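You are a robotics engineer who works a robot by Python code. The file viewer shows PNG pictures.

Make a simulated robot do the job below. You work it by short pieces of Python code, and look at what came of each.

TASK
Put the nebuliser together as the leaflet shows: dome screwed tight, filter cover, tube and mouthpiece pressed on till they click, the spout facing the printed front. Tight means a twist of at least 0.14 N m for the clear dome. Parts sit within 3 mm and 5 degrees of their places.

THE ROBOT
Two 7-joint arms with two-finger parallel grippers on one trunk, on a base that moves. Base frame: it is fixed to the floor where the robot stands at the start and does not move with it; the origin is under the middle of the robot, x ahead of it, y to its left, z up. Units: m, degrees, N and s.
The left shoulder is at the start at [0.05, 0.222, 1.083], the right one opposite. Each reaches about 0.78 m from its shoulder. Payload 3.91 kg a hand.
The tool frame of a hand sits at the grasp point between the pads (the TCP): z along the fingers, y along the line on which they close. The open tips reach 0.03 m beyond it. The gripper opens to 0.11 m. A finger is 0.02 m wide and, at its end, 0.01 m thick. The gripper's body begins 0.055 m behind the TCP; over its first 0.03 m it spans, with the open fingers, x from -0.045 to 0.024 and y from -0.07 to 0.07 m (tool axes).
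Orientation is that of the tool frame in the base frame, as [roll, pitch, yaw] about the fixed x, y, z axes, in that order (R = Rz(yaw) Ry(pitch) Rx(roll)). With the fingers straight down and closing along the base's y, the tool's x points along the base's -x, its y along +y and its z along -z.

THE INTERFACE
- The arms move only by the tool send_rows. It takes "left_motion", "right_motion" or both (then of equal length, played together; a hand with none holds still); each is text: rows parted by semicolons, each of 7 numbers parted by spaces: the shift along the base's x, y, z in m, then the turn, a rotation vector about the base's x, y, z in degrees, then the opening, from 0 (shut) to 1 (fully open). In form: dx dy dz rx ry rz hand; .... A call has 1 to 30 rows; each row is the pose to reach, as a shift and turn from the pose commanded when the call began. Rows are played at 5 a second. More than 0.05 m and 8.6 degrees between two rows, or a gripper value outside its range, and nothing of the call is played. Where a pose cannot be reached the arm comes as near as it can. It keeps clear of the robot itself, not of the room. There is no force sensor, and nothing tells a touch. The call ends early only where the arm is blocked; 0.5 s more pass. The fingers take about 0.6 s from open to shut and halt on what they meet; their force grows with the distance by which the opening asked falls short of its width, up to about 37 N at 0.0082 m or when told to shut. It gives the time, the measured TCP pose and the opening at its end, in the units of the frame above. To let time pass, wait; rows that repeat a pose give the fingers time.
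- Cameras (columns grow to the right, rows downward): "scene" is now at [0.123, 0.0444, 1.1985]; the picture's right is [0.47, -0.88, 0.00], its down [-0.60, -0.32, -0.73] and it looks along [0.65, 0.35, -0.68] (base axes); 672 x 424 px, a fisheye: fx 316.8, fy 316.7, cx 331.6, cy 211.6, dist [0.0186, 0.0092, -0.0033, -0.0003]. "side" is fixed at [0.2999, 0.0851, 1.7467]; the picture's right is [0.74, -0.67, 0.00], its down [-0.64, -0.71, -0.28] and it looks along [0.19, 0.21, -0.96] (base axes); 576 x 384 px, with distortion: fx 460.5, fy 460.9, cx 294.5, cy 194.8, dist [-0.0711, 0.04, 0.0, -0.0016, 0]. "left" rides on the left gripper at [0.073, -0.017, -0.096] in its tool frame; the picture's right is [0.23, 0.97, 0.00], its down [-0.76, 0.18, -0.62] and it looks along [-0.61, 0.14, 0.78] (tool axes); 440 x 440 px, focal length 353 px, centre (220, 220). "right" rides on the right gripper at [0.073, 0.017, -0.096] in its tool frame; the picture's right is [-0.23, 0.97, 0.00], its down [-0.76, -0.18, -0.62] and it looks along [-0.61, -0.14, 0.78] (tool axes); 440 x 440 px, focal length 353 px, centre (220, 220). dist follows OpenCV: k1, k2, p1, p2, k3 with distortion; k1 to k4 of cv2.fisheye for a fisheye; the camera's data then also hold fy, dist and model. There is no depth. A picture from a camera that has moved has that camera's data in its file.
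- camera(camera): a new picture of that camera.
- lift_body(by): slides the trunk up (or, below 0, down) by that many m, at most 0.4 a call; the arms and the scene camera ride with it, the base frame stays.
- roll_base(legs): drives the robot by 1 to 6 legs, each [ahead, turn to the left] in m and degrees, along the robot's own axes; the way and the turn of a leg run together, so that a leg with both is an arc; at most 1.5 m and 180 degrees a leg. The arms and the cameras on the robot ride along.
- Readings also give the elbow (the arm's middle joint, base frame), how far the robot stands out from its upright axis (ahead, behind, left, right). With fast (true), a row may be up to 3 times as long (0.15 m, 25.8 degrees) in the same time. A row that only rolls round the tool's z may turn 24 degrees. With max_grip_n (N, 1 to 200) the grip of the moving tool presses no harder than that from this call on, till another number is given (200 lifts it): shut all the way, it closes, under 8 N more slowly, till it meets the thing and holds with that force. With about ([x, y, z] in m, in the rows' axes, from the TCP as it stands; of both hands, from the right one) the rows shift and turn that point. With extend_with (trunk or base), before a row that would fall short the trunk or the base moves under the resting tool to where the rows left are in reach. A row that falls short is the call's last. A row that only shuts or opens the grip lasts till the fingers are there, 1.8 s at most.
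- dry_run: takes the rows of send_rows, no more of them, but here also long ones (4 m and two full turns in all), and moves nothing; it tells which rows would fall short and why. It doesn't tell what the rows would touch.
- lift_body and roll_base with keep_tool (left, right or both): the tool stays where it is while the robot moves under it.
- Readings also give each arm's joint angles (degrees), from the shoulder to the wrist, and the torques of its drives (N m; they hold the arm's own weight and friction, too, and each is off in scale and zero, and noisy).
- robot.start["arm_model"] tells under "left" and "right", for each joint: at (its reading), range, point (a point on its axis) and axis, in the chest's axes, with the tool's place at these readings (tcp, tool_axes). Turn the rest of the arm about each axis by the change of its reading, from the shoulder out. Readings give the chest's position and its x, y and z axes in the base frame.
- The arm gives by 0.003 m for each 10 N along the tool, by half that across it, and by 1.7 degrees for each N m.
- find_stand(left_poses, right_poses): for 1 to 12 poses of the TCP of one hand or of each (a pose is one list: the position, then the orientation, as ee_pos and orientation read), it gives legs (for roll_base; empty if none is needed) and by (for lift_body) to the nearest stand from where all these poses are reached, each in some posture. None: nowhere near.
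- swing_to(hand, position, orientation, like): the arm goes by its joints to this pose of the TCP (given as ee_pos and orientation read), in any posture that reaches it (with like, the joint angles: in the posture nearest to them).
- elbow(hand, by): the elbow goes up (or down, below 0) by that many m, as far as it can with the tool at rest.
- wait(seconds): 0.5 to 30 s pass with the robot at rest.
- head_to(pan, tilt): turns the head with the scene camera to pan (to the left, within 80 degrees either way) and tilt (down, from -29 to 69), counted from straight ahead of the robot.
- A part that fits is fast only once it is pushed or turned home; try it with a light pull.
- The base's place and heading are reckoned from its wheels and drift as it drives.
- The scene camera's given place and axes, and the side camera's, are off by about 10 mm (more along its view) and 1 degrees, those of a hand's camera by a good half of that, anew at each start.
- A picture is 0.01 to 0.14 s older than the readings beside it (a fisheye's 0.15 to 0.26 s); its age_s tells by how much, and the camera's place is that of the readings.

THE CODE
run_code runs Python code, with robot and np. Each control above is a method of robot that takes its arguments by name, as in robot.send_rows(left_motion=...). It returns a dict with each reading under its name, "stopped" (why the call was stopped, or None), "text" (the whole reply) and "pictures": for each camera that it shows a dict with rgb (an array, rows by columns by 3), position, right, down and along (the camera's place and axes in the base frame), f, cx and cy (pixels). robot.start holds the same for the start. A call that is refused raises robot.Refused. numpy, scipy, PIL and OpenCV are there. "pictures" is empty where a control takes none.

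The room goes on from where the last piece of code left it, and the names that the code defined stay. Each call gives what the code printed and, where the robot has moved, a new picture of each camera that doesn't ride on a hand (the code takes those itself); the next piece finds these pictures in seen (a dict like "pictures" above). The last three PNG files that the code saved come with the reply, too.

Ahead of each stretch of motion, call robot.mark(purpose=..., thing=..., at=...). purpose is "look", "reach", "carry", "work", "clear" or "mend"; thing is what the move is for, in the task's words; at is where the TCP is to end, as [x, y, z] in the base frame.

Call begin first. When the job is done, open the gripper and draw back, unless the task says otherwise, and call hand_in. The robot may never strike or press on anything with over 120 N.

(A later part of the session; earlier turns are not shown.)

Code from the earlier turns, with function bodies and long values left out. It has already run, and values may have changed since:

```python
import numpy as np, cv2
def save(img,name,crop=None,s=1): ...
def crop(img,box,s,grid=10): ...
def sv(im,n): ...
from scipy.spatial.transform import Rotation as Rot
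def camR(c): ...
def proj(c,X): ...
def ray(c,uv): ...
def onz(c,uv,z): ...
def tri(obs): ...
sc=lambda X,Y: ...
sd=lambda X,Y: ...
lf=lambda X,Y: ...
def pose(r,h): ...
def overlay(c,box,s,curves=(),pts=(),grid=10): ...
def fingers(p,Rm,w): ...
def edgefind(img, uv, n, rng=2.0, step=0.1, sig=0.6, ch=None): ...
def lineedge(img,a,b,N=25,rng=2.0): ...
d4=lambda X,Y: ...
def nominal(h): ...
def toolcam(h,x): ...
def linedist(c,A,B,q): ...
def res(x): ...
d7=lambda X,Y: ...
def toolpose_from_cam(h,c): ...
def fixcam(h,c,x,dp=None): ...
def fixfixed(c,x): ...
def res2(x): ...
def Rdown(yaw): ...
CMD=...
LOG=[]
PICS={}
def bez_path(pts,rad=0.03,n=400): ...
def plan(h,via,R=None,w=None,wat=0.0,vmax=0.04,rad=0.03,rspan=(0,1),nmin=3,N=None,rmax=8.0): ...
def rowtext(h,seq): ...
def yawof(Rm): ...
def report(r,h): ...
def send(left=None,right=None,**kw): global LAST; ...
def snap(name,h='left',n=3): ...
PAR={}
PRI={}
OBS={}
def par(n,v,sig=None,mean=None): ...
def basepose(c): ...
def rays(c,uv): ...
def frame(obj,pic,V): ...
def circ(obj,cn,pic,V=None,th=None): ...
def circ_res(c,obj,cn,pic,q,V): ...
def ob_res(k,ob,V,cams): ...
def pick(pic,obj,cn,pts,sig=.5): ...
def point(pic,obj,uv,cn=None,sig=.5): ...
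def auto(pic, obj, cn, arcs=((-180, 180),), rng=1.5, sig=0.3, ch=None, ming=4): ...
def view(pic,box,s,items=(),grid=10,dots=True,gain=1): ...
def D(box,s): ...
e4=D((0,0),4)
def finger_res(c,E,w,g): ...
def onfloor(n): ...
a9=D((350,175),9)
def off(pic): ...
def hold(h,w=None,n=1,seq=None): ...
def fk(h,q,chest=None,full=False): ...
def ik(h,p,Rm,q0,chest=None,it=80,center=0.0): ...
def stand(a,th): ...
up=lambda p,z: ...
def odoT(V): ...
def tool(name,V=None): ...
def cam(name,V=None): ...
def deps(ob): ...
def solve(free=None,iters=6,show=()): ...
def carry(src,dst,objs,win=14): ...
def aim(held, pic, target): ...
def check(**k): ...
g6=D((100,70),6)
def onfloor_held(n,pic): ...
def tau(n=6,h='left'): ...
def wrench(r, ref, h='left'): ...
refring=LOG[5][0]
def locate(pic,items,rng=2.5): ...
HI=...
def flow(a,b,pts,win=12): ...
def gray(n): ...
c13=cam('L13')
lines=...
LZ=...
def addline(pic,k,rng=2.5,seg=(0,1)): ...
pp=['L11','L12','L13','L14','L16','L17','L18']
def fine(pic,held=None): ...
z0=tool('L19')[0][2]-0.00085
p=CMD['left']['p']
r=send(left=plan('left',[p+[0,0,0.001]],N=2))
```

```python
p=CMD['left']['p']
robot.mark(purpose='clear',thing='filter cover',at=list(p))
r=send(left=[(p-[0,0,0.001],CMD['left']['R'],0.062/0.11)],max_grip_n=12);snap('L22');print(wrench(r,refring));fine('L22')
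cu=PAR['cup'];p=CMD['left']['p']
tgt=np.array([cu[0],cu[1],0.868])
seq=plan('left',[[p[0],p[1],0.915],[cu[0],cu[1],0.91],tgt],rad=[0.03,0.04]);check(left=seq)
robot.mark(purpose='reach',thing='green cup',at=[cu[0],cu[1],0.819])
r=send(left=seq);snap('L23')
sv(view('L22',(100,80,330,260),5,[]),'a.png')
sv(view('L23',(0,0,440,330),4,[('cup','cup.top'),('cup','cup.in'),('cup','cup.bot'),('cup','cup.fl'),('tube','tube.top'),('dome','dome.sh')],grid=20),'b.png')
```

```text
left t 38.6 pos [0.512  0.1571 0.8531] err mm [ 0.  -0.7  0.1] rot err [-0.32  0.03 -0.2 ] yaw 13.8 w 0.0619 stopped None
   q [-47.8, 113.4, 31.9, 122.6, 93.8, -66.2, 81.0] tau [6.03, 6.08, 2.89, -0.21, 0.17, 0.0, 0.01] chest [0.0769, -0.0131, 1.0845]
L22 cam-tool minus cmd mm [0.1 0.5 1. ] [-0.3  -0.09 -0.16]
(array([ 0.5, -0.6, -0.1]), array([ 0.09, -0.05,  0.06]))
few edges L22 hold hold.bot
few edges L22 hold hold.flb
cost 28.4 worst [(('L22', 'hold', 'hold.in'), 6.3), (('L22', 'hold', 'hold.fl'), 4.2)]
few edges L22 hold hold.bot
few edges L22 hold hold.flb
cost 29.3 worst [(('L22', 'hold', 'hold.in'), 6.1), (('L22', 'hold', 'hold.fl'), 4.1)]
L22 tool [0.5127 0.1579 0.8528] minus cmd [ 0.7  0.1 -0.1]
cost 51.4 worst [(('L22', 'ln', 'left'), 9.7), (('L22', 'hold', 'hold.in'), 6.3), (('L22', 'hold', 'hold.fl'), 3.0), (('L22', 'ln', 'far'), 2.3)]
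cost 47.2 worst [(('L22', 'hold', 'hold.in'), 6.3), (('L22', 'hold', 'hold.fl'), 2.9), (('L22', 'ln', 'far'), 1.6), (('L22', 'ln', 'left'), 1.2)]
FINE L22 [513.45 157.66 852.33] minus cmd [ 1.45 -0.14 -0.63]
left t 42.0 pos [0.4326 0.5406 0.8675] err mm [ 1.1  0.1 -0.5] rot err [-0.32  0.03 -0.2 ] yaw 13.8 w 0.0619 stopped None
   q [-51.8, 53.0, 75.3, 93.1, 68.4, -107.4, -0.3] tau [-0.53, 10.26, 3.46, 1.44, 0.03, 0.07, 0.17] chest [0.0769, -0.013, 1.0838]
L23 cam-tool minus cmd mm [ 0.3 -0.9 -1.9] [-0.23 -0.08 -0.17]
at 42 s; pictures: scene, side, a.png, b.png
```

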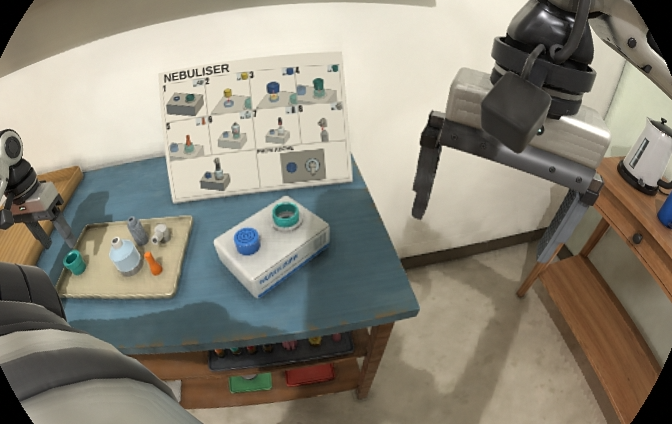

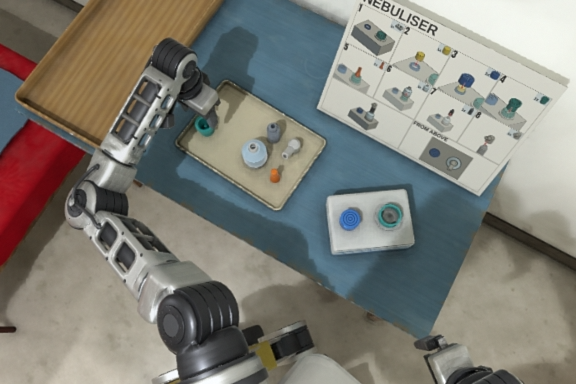

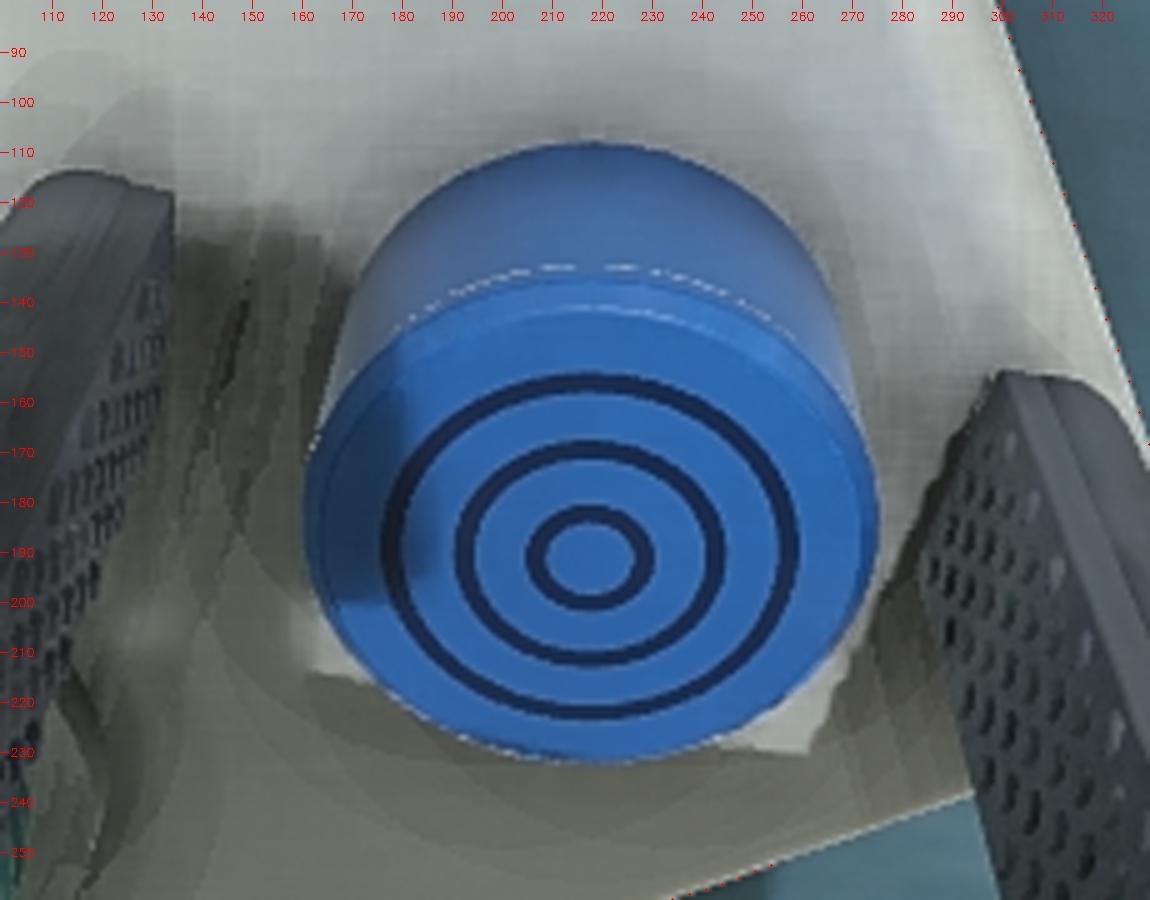

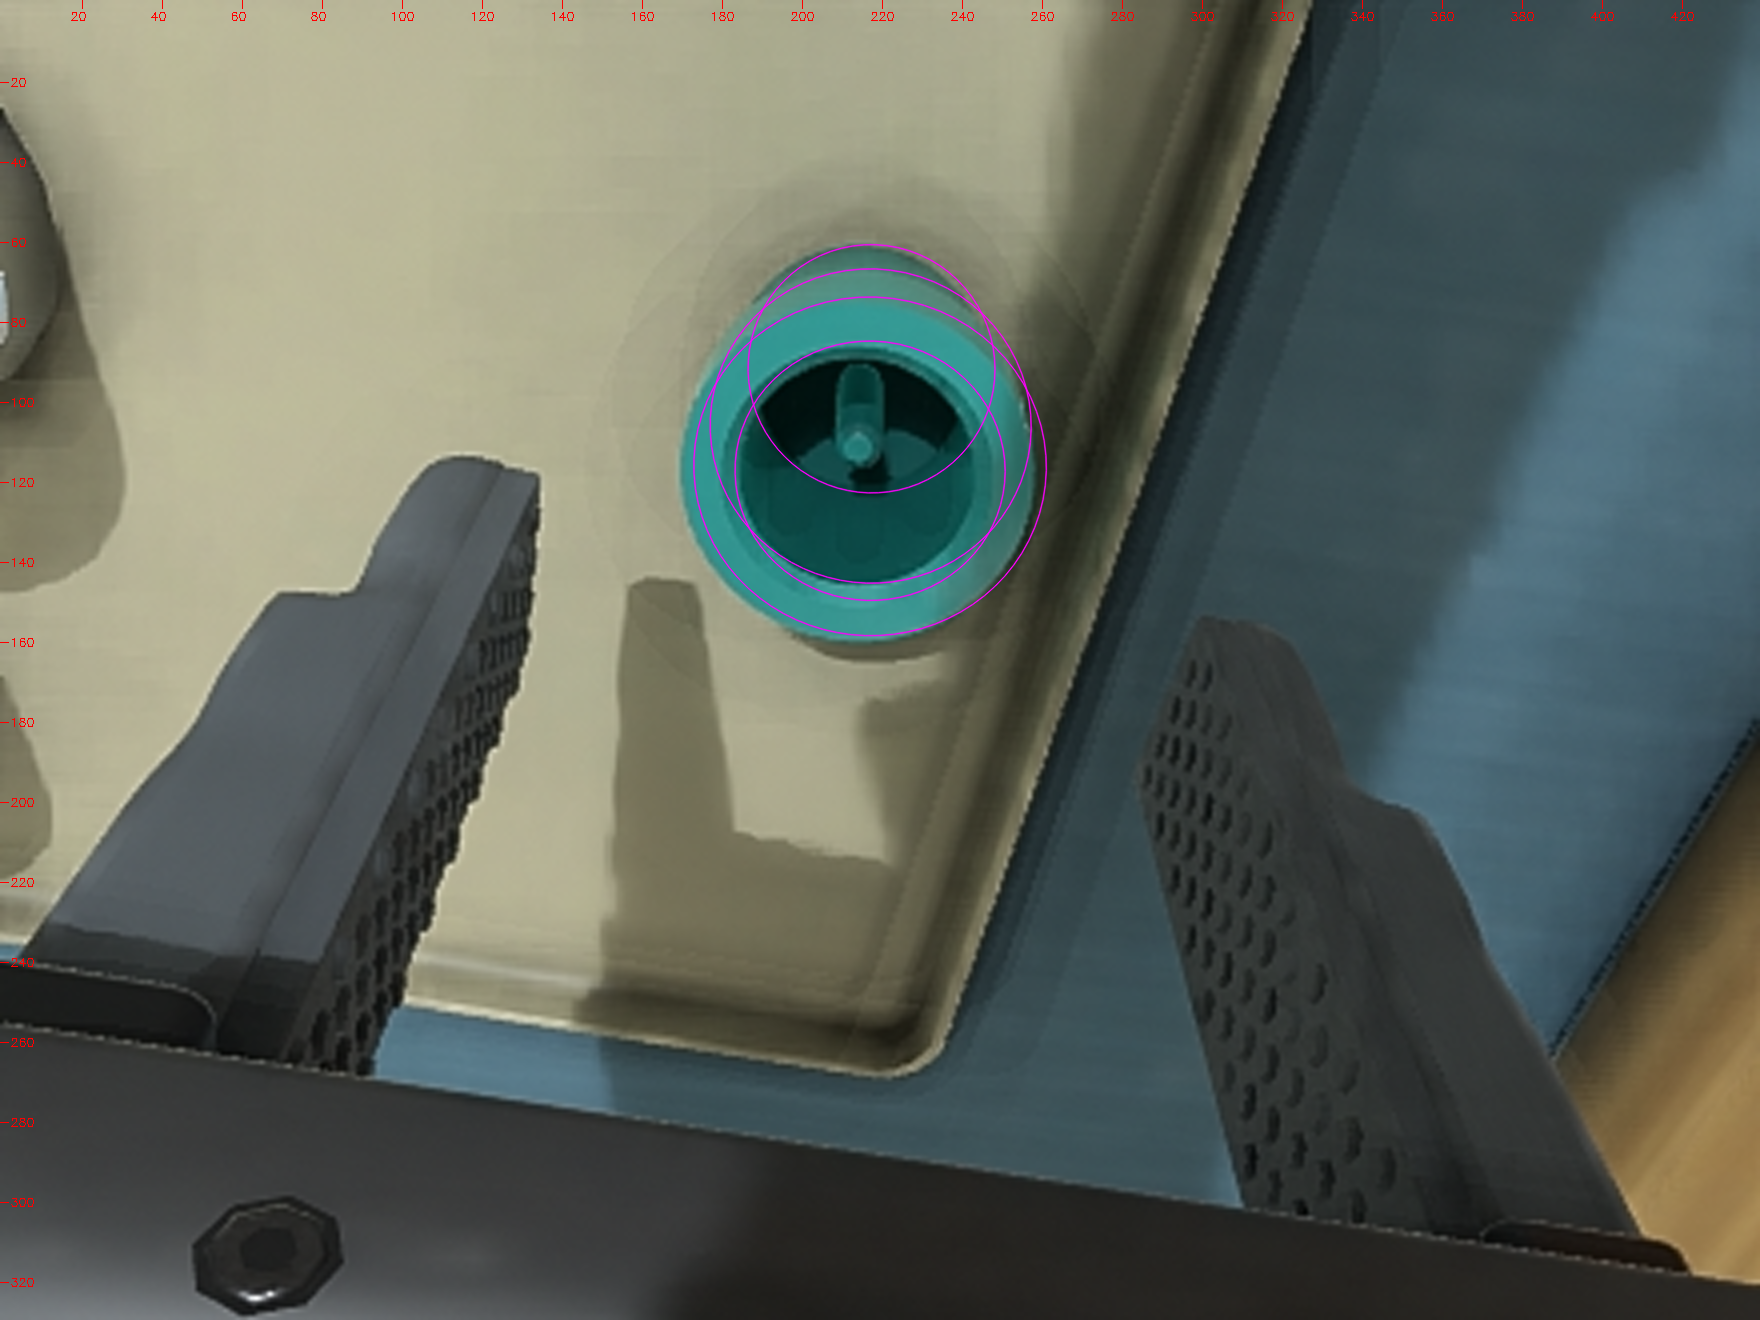

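```python
for k in [k for k,ob in OBS.items() if ob.get('pic')=='L22']: OBS.pop(k)
PAR['pose_L22'][:]=0
pick('L23','cup','cup.top',e4((857,644),(680,470),(1036,470),(857,302),(735,595),(980,595)))
pick('L23','cup','cup.in',e4((857,346),(723,470),(857,601),(765,380)),.7)
pick('L23','cup','cup.bot',e4((857,246),(790,266),(925,266)));pick('L23','cup','cup.fl',e4((857,273),(760,300),(950,300)),.8)
par('cup.pin',[.003,.02]);point('L23','cup',e4((859,447))[0],'cup.pin',.5);point('L1','cup',a9((538,528))[0],'cup.pin',.7)
solve(show=('cup',))
auto('L23','cup','cup.top',[(70,200)]);auto('L23','cup','cup.bot',[(-50,50)]);
OBS[('L23','cup','cup.top')]['q']=np.vstack([OBS[('L23','cup','cup.top')]['q'],e4((1036,470),(857,302))])
solve(show=('cup','pose_L23','floor'))
sv(view('L23',(160,50,270,170),8,[('cup','cup.top'),('cup','cup.in'),('cup','cup.bot'),('cup','cup.fl'),('cup','cup.pin')]),'b.png')
print(off('L23'))
tgt=np.array([*PAR['cup'][:2],PAR['floor'][0]+0.0565])-off('L23')
seq=plan('left',[tgt],vmax=0.025);seq+=hold('left',0,1,seq);check(left=seq)
robot.mark(purpose='reach',thing='green cup',at=list(tgt))
r=send(left=seq,max_grip_n=15);snap('L24')
sv(view('L24',(100,70,340,270),6,[('cup','cup.top'),('cup','cup.in'),('cup','cup.bot'),('cup','cup.fl'),('cup','cup.pin')]),'a.png')
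```

```text
cost 514.7 worst [(('L10', 'hold', 'hold.out'), 5.7), (('L3', 'held_yel', 'yel.top'), 5.0), (('L4', 'hold', 'hold.in'), 4.1), (('L3', 'hold', 'hold.in'), 3.6)]
  cup [431.7 540.  764.4] +- [0.4 0.5 0.5]
  cup.bot [17.1  0. ] +- [0.2 0. ]
  cup.top [21. 36.] +- [0.1 0.4]
  cup.in [15.9 35.4] +- [0.1 0.4]
  cup.fl [20.4 22.8] +- [0.3 0.6]
  cup.pin [ 3.  24.5] +- [50.   0.6]
cost 516.1 worst [(('L10', 'hold', 'hold.out'), 5.7), (('L3', 'held_yel', 'yel.top'), 5.0), (('L4', 'hold', 'hold.in'), 4.1), (('L3', 'hold', 'hold.in'), 3.6)]
  floor [764.3] +- [0.5]
  cup [431.7 540.1 764.5] +- [0.4 0.5 0.5]
  cup.bot [17.4  0. ] +- [0.2 0. ]
  cup.top [21.  35.7] +- [0.1 0.4]
  cup.in [16.  35.2] +- [0.1 0.4]
  cup.fl [20.4 22.5] +- [0.3 0.6]
  pose_L23 [-0.5  0.7 -0.6  0.7 -0.  -0. ] +- [0.4 0.4 0.5 1.6 1.6 1.7]
  cup.pin [ 3.  24.2] +- [50.   0.6]
[ 0.0002  0.0003 -0.0018]
left t 44.7 pos [0.4343 0.5392 0.8232] err mm [ 2.8 -0.6  0.6] rot err [-0.32  0.03 -0.2 ] yaw 13.8 w 0.041 stopped None
   q [-50.1, 51.0, 68.2, 91.6, 66.3, -101.0, -0.9] tau [-0.76, 11.23, 3.29, 1.67, 0.04, 0.06, 0.09] chest [0.0768, -0.013, 1.0838]
L24 cam-tool minus cmd mm [2.1 0.1 0.3] [-0.3  -0.02 -0.11]
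at 45 s; pictures: scene, side, b.png, a.png
```

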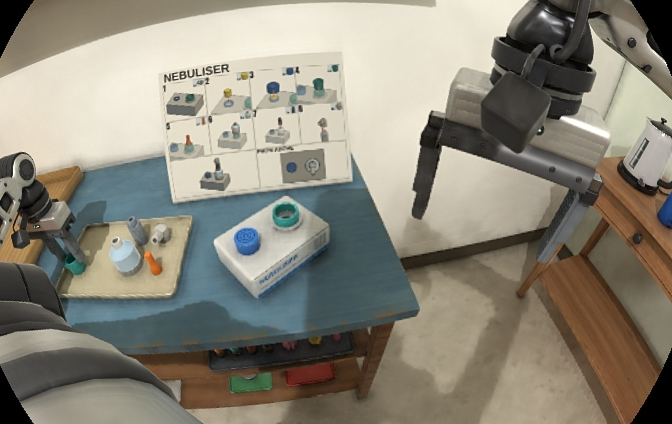

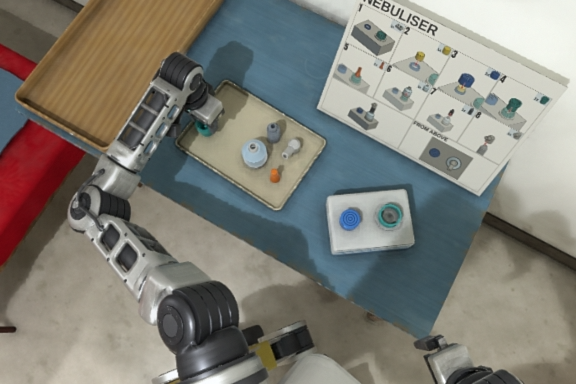

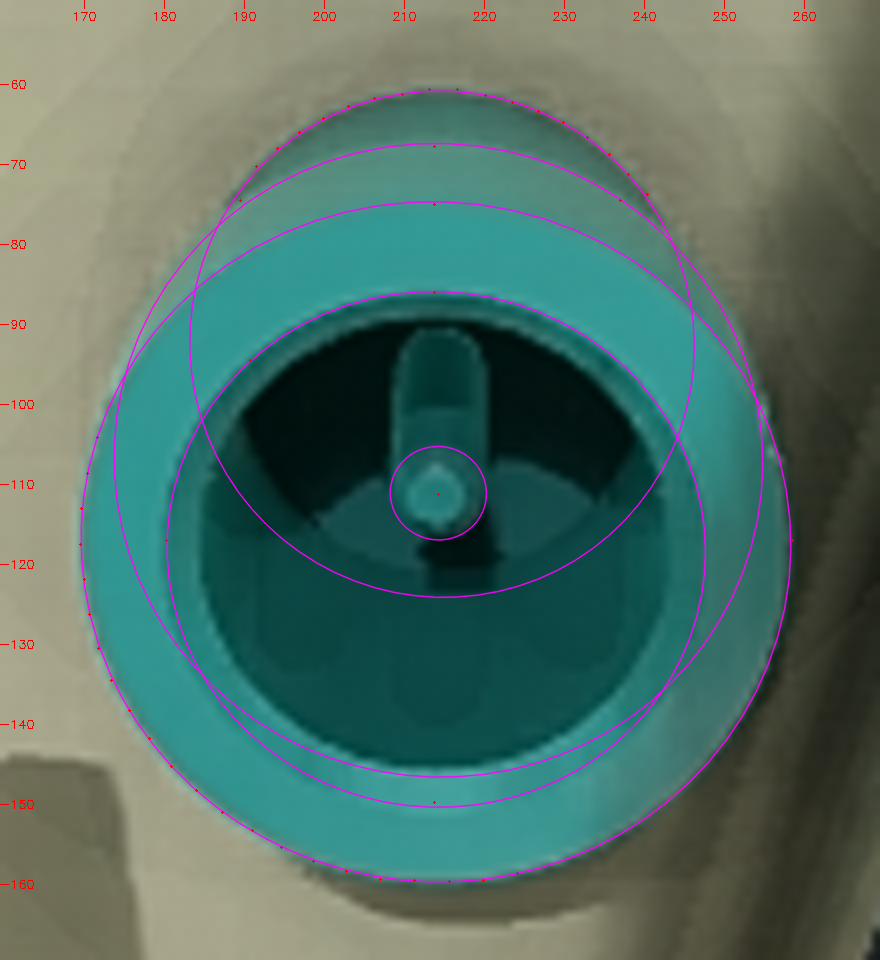

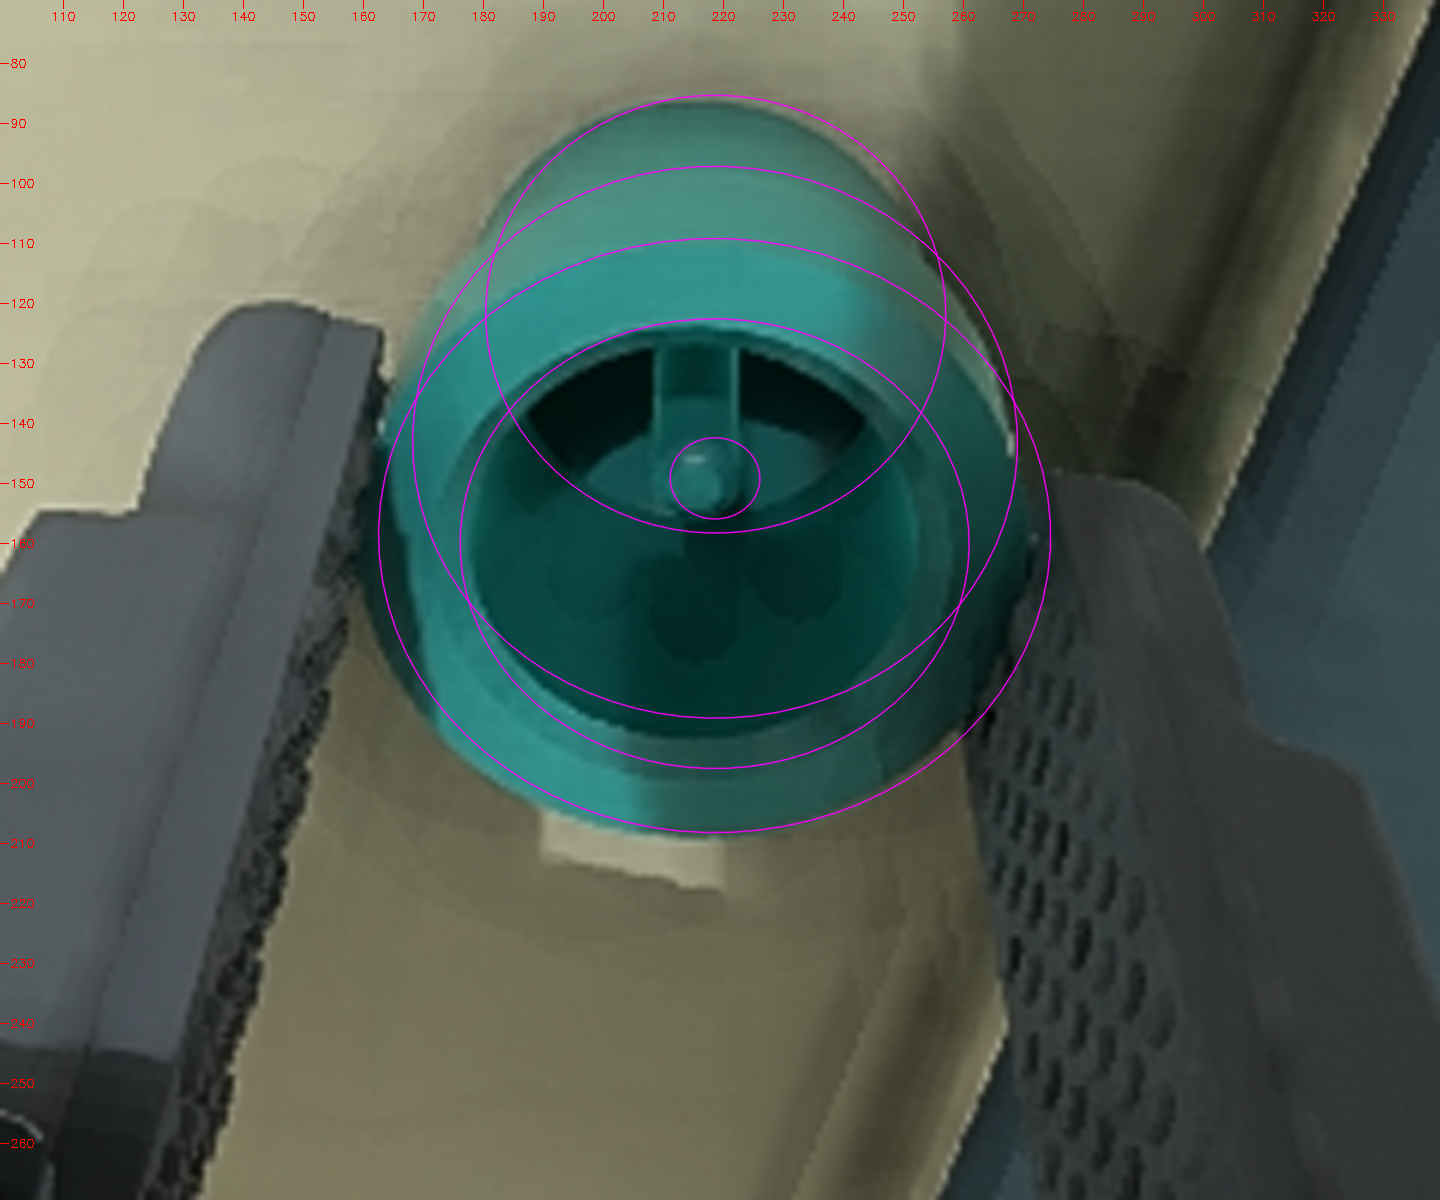

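```python
par('coff',[0,0,0],[.003]*3);par('roff',[0,0,0],[.01]*3)
def freepose(pic):
    def fn(c,V):
        p,Rm=tool(pic,V);cm=PICS[pic]['cmd']
        return np.r_[(p-cm['p']-V['coff'])/.0004,(Rot.from_matrix(Rm@cm['R'].T).as_rotvec()-V['roff'])/.002]
    OBS[(pic,'free')]=dict(kind='fn',pic=pic,deps=['coff','roff'],fn=fn)
for n in PICS:
    if 'pose_'+n in PRI: PRI['pose_'+n][1][:3]=.0008
for n in('L5','L7','L8','L9','L10','L14','L15','L18','L23','L24'): freepose(n)
par('held_cup',[0,0,.057])
pick('L24','held_cup','cup.bot',g6((695,100),(560,150),(830,150)));pick('L24','held_cup','cup.top',g6((695,838),(540,805),(440,720),(900,785),(695,247)));point('L24','held_cup',g6((698,484))[0],'cup.pin',.6)
pick('L24','held_cup','cup.in',g6((695,326),(560,370),(695,778),(952,530)),.7)
onfloor_held('held_cup','L24');solve(free=['held_cup','pose_L24'])
auto('L24','held_cup','cup.bot',[(-55,55)]);auto('L24','held_cup','cup.top',[(125,235)])
solve(show=('held_cu','coff','roff','hold','ring','floor','mount_left','pose_L24'))
def cmdfor(held,target,Rm): return np.array(target)-Rot.from_rotvec(PAR['roff']).as_matrix()@Rm@PAR[held][:3]-PAR['coff']
p=CMD['left']['p'];Rm=CMD['left']['R']
tgt=cmdfor('held_cup',PAR['hold']+[0,0,0.012],Rm)
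seq=plan('left',[[p[0],p[1],0.935],[tgt[0],tgt[1],0.94],tgt],rad=[0.06,0.025]);check(left=seq);print(tgt)
robot.mark(purpose='carry',thing='green cup',at=list(tgt-[0,0,0.034]))
r=send(left=seq);snap('L25');freepose('L25')
sv(view('L25',(100,20,440,260),5,[('held_cup','cup.top'),('held_cup','cup.bot')]+[('hold',k) for k in('hold.out','hold.bot','hold.fl','hold.flb')]),'a.png')
```

```text
cost 22.6 worst [(('L24', 'held_cup', 'cup.bot'), 3.0), (('L24', 'free'), 2.6), (('L24', 'held_cup', 'cup.top'), 2.4), (('L24', 'held_cup', 'cup.in'), 1.3)]
cost 554.4 worst [(('L10', 'hold', 'hold.out'), 5.7), (('L3', 'held_yel', 'yel.top'), 5.0), (('L4', 'hold', 'hold.in'), 4.1), (('L3', 'hold', 'hold.in'), 3.5)]
  mount_left [-5.5  2.4  2.1 -5.6 -3.1 -0.3] +- [0.2 0.2 0.3 0.9 1.7 1.1]
  floor [764.4] +- [0.4]
  ring [513.  157.8 828.8] +- [0.5 0.3 0.9]
  hold [579.8 109.  844.3] +- [0.8 0.2 0.7]
  ring.out [16.1  0. ] +- [0.1 0. ]
  ring.in [13.  0.] +- [10.  0.]
  hold.out [22.3  0. ] +- [0.1 0. ]
  ring.bot [16.  -7.9] +- [0.1 0.4]
  ring.ib [12.4 -7.3] +- [0.3 0.9]
  hold.in [19.2 -0. ] +- [0.1 0. ]
  hold.bot [ 22.4 -17.7] +- [0.2 0.2]
  hold.ib [ 19.1 -18.5] +- [0.4 0.5]
  hold.fl [ 28.4 -17.7] +- [0.2 0.2]
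  hold.flb [ 28.4 -23.7] +- [0.2 0.3]
  hold.well [ 12.4 -25. ] +- [0.6 1.2]
  pose_L24 [-1.5  0.1 -0.8  1.1  0.6 -0.2] +- [0.4 0.4 0.4 1.4 1.3 1.3]
  coff [ 0.5 -0.1 -0.8] +- [0.2 0.2 0.2]
  roff [-2.4  1.6 -3.2] +- [0.8 0.8 0.8]
  held_cup [ 1.4  0.1 57.9] +- [0.3 0.1 0.5]
[0.5809 0.1095 0.9151]
left t 48.8 pos [0.5833 0.1077 0.9147] err mm [ 2.4 -1.8 -0.4] rot err [-0.15  0.17 -0.1 ] yaw 13.9 w 0.041 stopped None
   q [-52.0, 128.0, 43.3, 104.1, 109.2, -70.9, 73.4] tau [7.63, 4.34, 3.28, -1.2, 0.01, 0.06, 0.06] chest [0.0765, -0.0133, 1.0846]
L25 cam-tool minus cmd mm [ 3.9 -1.8 -2. ] [-0.11  0.15 -0.07]
at 49 s; pictures: scene, side, a.png
```

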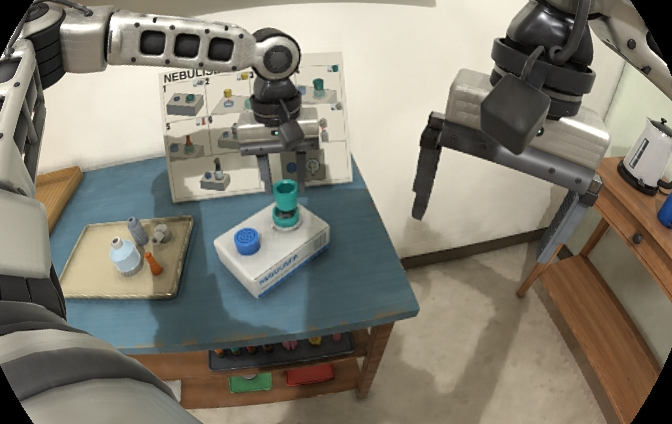

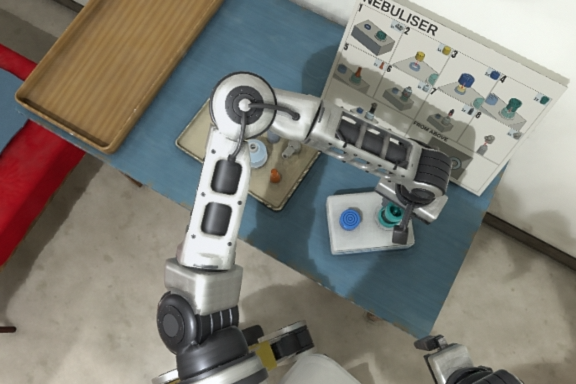

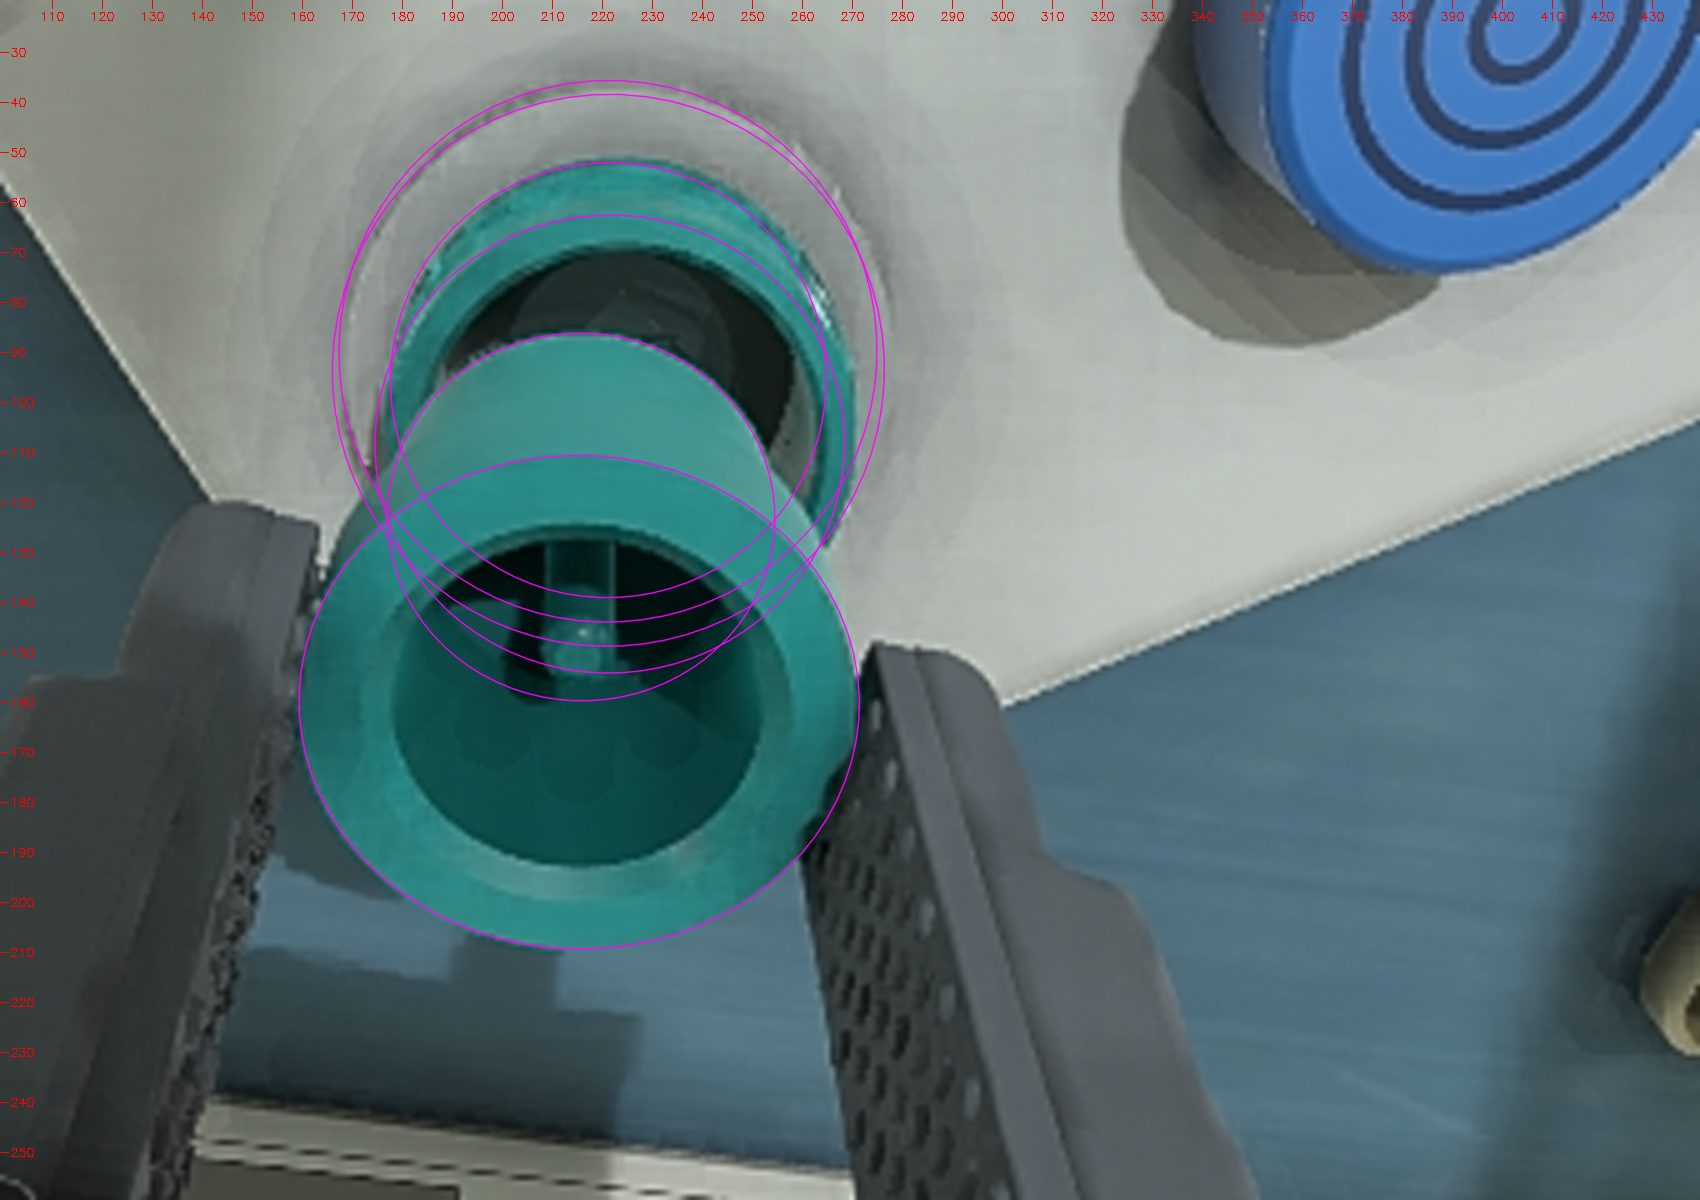

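```python
for rr,cm in LOG[-14:]: print(rr['clock'],rr['robot x, y, heading'],rr['chest position'],np.round((np.array(rr['left_ee_pos'])-cm['left']['p'])*1e3,1),np.round((np.array(rr['chest axes']).T@fk('left',rr['left_joint angles'],[0,0,0])[0]+rr['chest position']-cm['left']['p'])*1e3,1))
for k in [k for k in OBS if isinstance(k,tuple) and k[-1]=='free']: OBS.pop(k)
m5=D((100,20),5)
pick('L25','hold','hold.bot',m5((620,158),(500,195),(740,190)));pick('L25','hold','hold.in',m5((620,247),(500,285),(750,290),(820,440)));pick('L25','hold','hold.out',m5((857,440),(850,370),(392,420)),.7)
pick('L25','hold','hold.fl',m5((620,95),(450,160),(350,330),(800,160),(885,320)),.7)
par('covon',[.5127,.1577,.8223]);point('L25','covon',m5((1517,33))[0],'cov.r3',.7);pick('L25','covon','cov.r3',m5((1350,70),(1470,205),(1650,125)))
for n in('L19','L20','L21','L17'): point(n,'covon',np.array([214.0,192.9])+flow('L17',n,[(214,190)])[0],'cov.r3',.5) if False else None
solve(free=['pose_L25','covon'])
auto('L25','hold','hold.bot',[(-45,45)]);auto('L25','hold','hold.in',[(-65,60)]);auto('L25','hold','hold.out',[(-100,-70)]);auto('L25','hold','hold.flb',[(-30,30)],rng=1.2);auto('L25','held_cup','cup.bot',[(-50,50)]);auto('L25','held_cup','cup.top',[(125,235)])
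v=PAR['ln_far'];q,s=lineedge(PICS['L25']['rgb'],*m5((1010,706),(1690,424)));print(s)
OBS[('L25','ln','far')]=dict(kind='fn',pic='L25',deps=['ln_far'],q=q,fn=lambda c,V,q=q:linedist(c,np.r_[V['ln_far'][:2],LZ['far']],np.r_[V['ln_far'][2:],LZ['far']],q)/1.0*np.sqrt(2/len(q)))
solve(show=('held_cup','hold','ring','covon','pose_L25'))
O,F=frame('held_cup','L25',PAR);print('holder minus cup',(PAR['hold']-O)*1e3,off('L25'))
sv(view('L25',(100,20,440,260),5,[('held_cup','cup.top'),('held_cup','cup.bot'),('covon','cov.r3'),('covon','cov.bot')]+[('hold',k) for k in('hold.out','hold.bot','hold.in','hold.fl','hold.flb')]),'a.png')
```

```text
27.7 [0.0746, -0.0137, -19.9] [0.0747, -0.0137, 1.0862] [ 0.4 -0.6 12.7] [-0.3 -0.6 12.7]
29.0 [0.0747, -0.0137, -19.9] [0.0765, -0.0125, 1.0858] [ 0.7  1.3 -0.4] [ 0.5  1.8 -0.1]
29.9 [0.0746, -0.0137, -19.9] [0.0764, -0.0126, 1.0858] [ 0.4 -0.1 -0.5] [ 1.   0.6 -1.6]
31.2 [0.0746, -0.0137, -19.9] [0.076, -0.0127, 1.086] [0.7 0.4 2. ] [0.9 1.8 1.9]
32.5 [0.0746, -0.0137, -19.9] [0.0748, -0.0117, 1.0863] [ 1.9  0.8 14.4] [ 1.4  2.1 14.4]
34.0 [0.0746, -0.0138, -19.9] [0.0769, -0.0143, 1.0856] [ 2. -1.  0.] [ 1.5 -1.1 -0.1]
34.9 [0.0746, -0.0137, -19.9] [0.0768, -0.0143, 1.0856] [0.5 0.2 0.2] [ 1.7  0.1 -0. ]
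36.5 [0.0746, -0.0136, -19.9] [0.0746, -0.0142, 1.0834] [0.5 0.2 9.8] [ 0.2 -0.3  9.7]
37.5 [0.0747, -0.0138, -19.9] [0.0768, -0.0129, 1.0841] [ 0.5  0.2 -1.7] [ 0.8  0.9 -0.4]
38.0 [0.0746, -0.0138, -19.9] [0.0769, -0.0128, 1.0844] [ 0.6  0.2 -2.7] [ 1.1  0.7 -1.1]
38.6 [0.0746, -0.0138, -19.9] [0.0769, -0.0131, 1.0845] [ 0.  -0.7  0.1] [ 1.8 -0.1  1.2]
42.0 [0.0746, -0.0137, -19.9] [0.0769, -0.013, 1.0838] [ 1.1  0.1 -0.5] [ 0.5  0.3 -0.7]
44.7 [0.0746, -0.0137, -19.9] [0.0768, -0.013, 1.0838] [ 2.8 -0.6  0.6] [1.8 0.6 1.2]
48.8 [0.0746, -0.0137, -19.9] [0.0765, -0.0133, 1.0846] [ 2.4 -1.8 -0.4] [ 3.5 -1.9 -0.2]
cost 29.0 worst [(('L25', 'covon', 'cov.r3'), 4.0), (('L25', 'hold', 'hold.fl'), 3.5), (('L25', 'covon', 'cov.r3', 'c'), 2.4), (('L25', 'hold', 'hold.in'), 1.7)]
0.09608058773313224
cost 572.1 worst [(('L25', 'hold', 'hold.in'), 6.3), (('L10', 'hold', 'hold.out'), 5.6), (('L3', 'held_yel', 'yel.top'), 5.0), (('L4', 'hold', 'hold.in'), 4.2)]
  ring [512.5 157.6 829.8] +- [0.4 0.3 0.9]
  hold [578.7 109.2 845.4] +- [0.6 0.2 0.6]
  ring.out [15.9  0. ] +- [0.1 0. ]
  ring.in [13.  0.] +- [10.  0.]
  hold.out [22.2  0. ] +- [0.1 0. ]
  ring.bot [15.8 -7.8] +- [0.1 0.4]
  ring.ib [12.3 -7.2] +- [0.3 0.9]
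  hold.in [19.1 -0. ] +- [0.1 0. ]
  hold.bot [ 22.2 -17.6] +- [0.1 0.1]
  hold.ib [ 19.  -18.4] +- [0.4 0.5]
  hold.fl [ 28.  -17.7] +- [0.1 0.2]
  hold.flb [ 28.  -23.7] +- [0.2 0.2]
  hold.well [ 12.3 -24.8] +- [0.6 1.2]
  held_cup [ 1.4  0.1 57.9] +- [0.3 0.1 0.6]
  pose_L25 [ 0.2 -0.3 -0.1 -0.8  0.6  0.5] +- [0.4 0.3 0.5 1.6 1.6 1.7]
  covon [513.2 157.8 823.3] +- [0.5 1.3 2.6]
holder minus cup [ -3.9701   2.2539 -10.5313] [ 0.0033 -0.0021 -0.0013]
at 49 s; pictures: a.png
```

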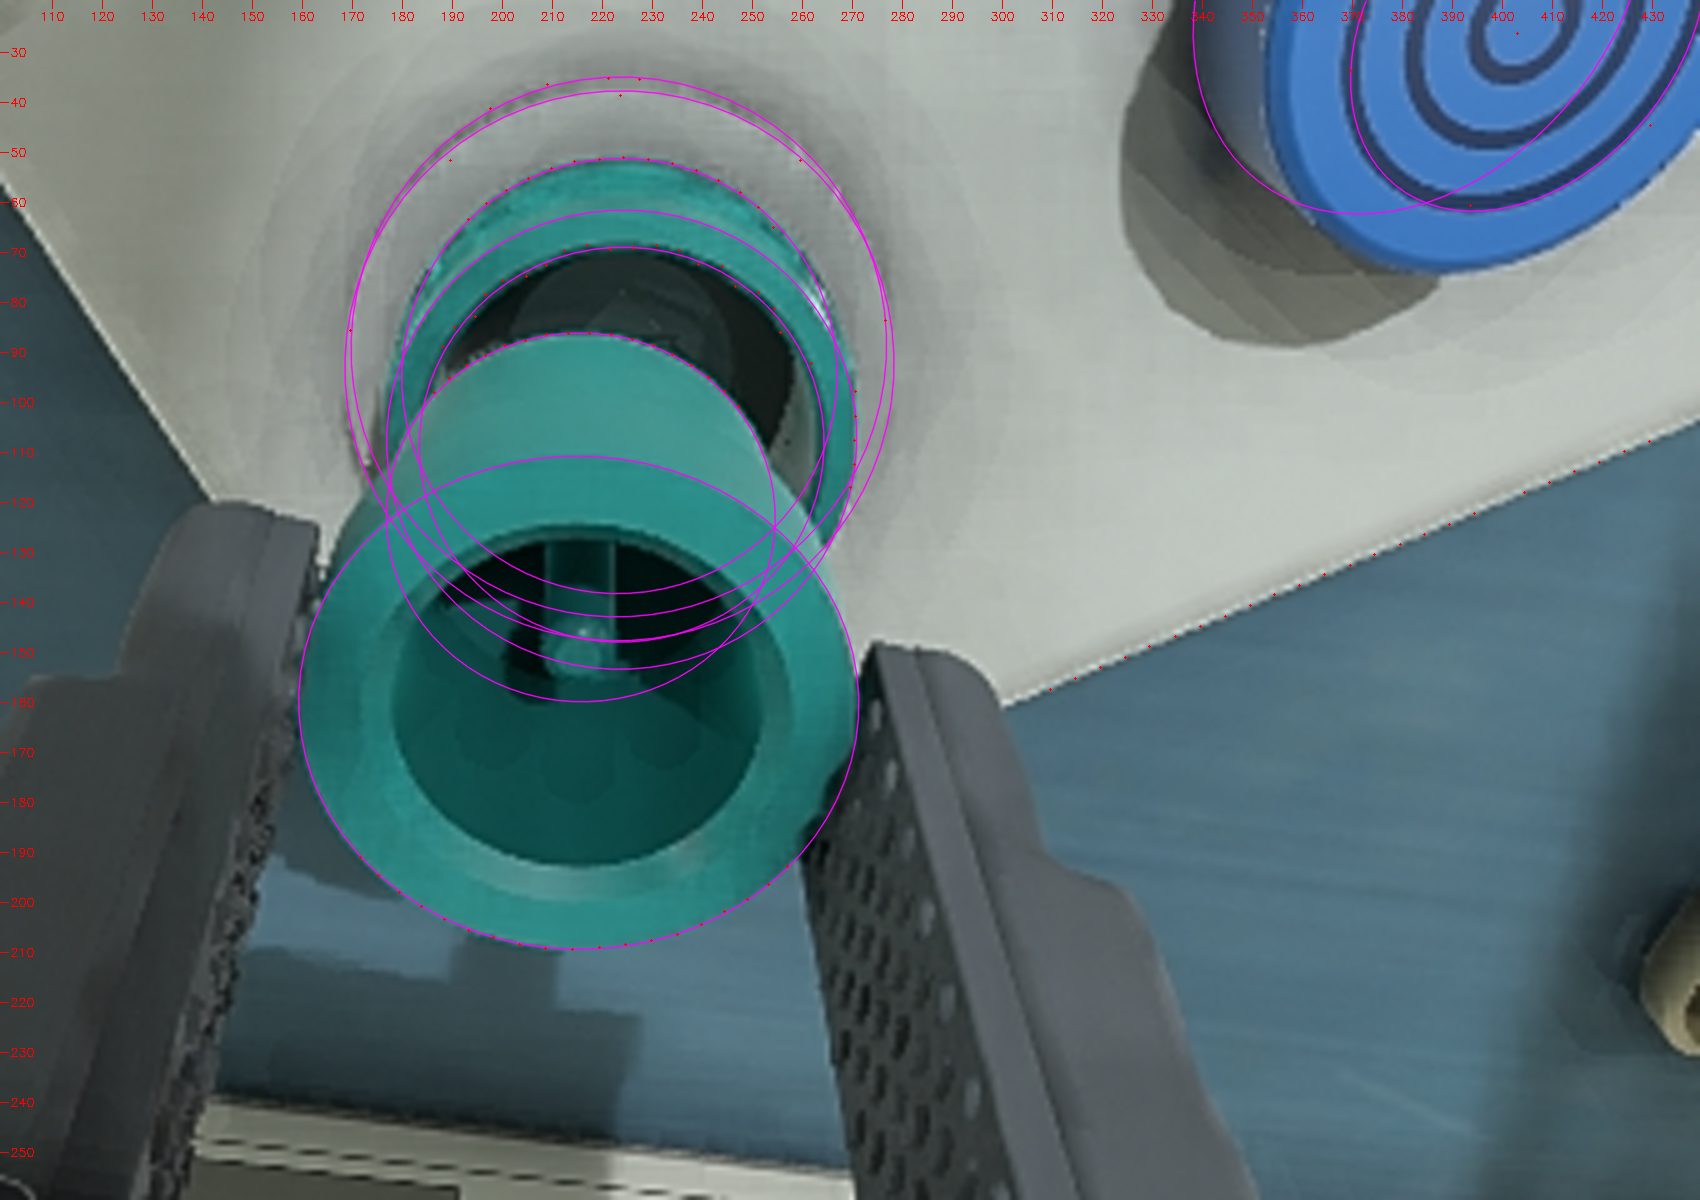

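```python
tgt=aim('held_cup','L25',PAR['hold']+[0,0,0.003])
robot.mark(purpose='carry',thing='green cup',at=list(tgt-[0,0,0.025]))
r=send(left=plan('left',[tgt],N=3));snap('L26');free26=r
HC=[('hold','hold.bot',[(-45,45)]),('hold','hold.flb',[(-30,30)]),('hold','hold.in',[(-45,45)])]
locate('L26',HC,rng=2.5)
O,F=frame('held_cup','L26',PAR);print('holder minus cup',(PAR['hold']-O)*1e3)
sv(view('L26',(100,20,440,260),5,[('held_cup','cup.top'),('held_cup','cup.bot'),('covon','cov.r3')]+[('hold',k) for k in('hold.out','hold.bot','hold.in','hold.fl')]),'a.png')
```

```text
left t 49.6 pos [0.5791 0.1116 0.9079] err mm [ 2.2 -0.1  0.4] rot err [-0.12  0.07 -0.1 ] yaw 13.9 w 0.041 stopped None
   q [-51.9, 126.9, 42.5, 105.8, 108.1, -70.2, 74.2] tau [7.51, 5.7, 3.29, -1.57, 0.1, 0.07, 0.02] chest [0.0764, -0.0134, 1.0846]
L26 cam-tool minus cmd mm [ 0.4 -0.4 -0.2] [-0.04  0.18 -0.06]
few edges L26 hold hold.flb
cost 21.5 worst [(('L26', 'hold', 'hold.in'), 6.0), (('L26', 'hold', 'hold.bot'), 1.1)]
cost 20.6 worst [(('L26', 'hold', 'hold.in'), 4.2), (('L26', 'hold', 'hold.flb'), 2.3), (('L26', 'hold', 'hold.bot'), 1.6)]
L26 tool [0.5781 0.1115 0.9081] minus cmd [ 1.2 -0.2  0.6]
holder minus cup [ 2.1596 -1.9164 -4.8564]
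at 50 s; pictures: scene, side, a.png
```

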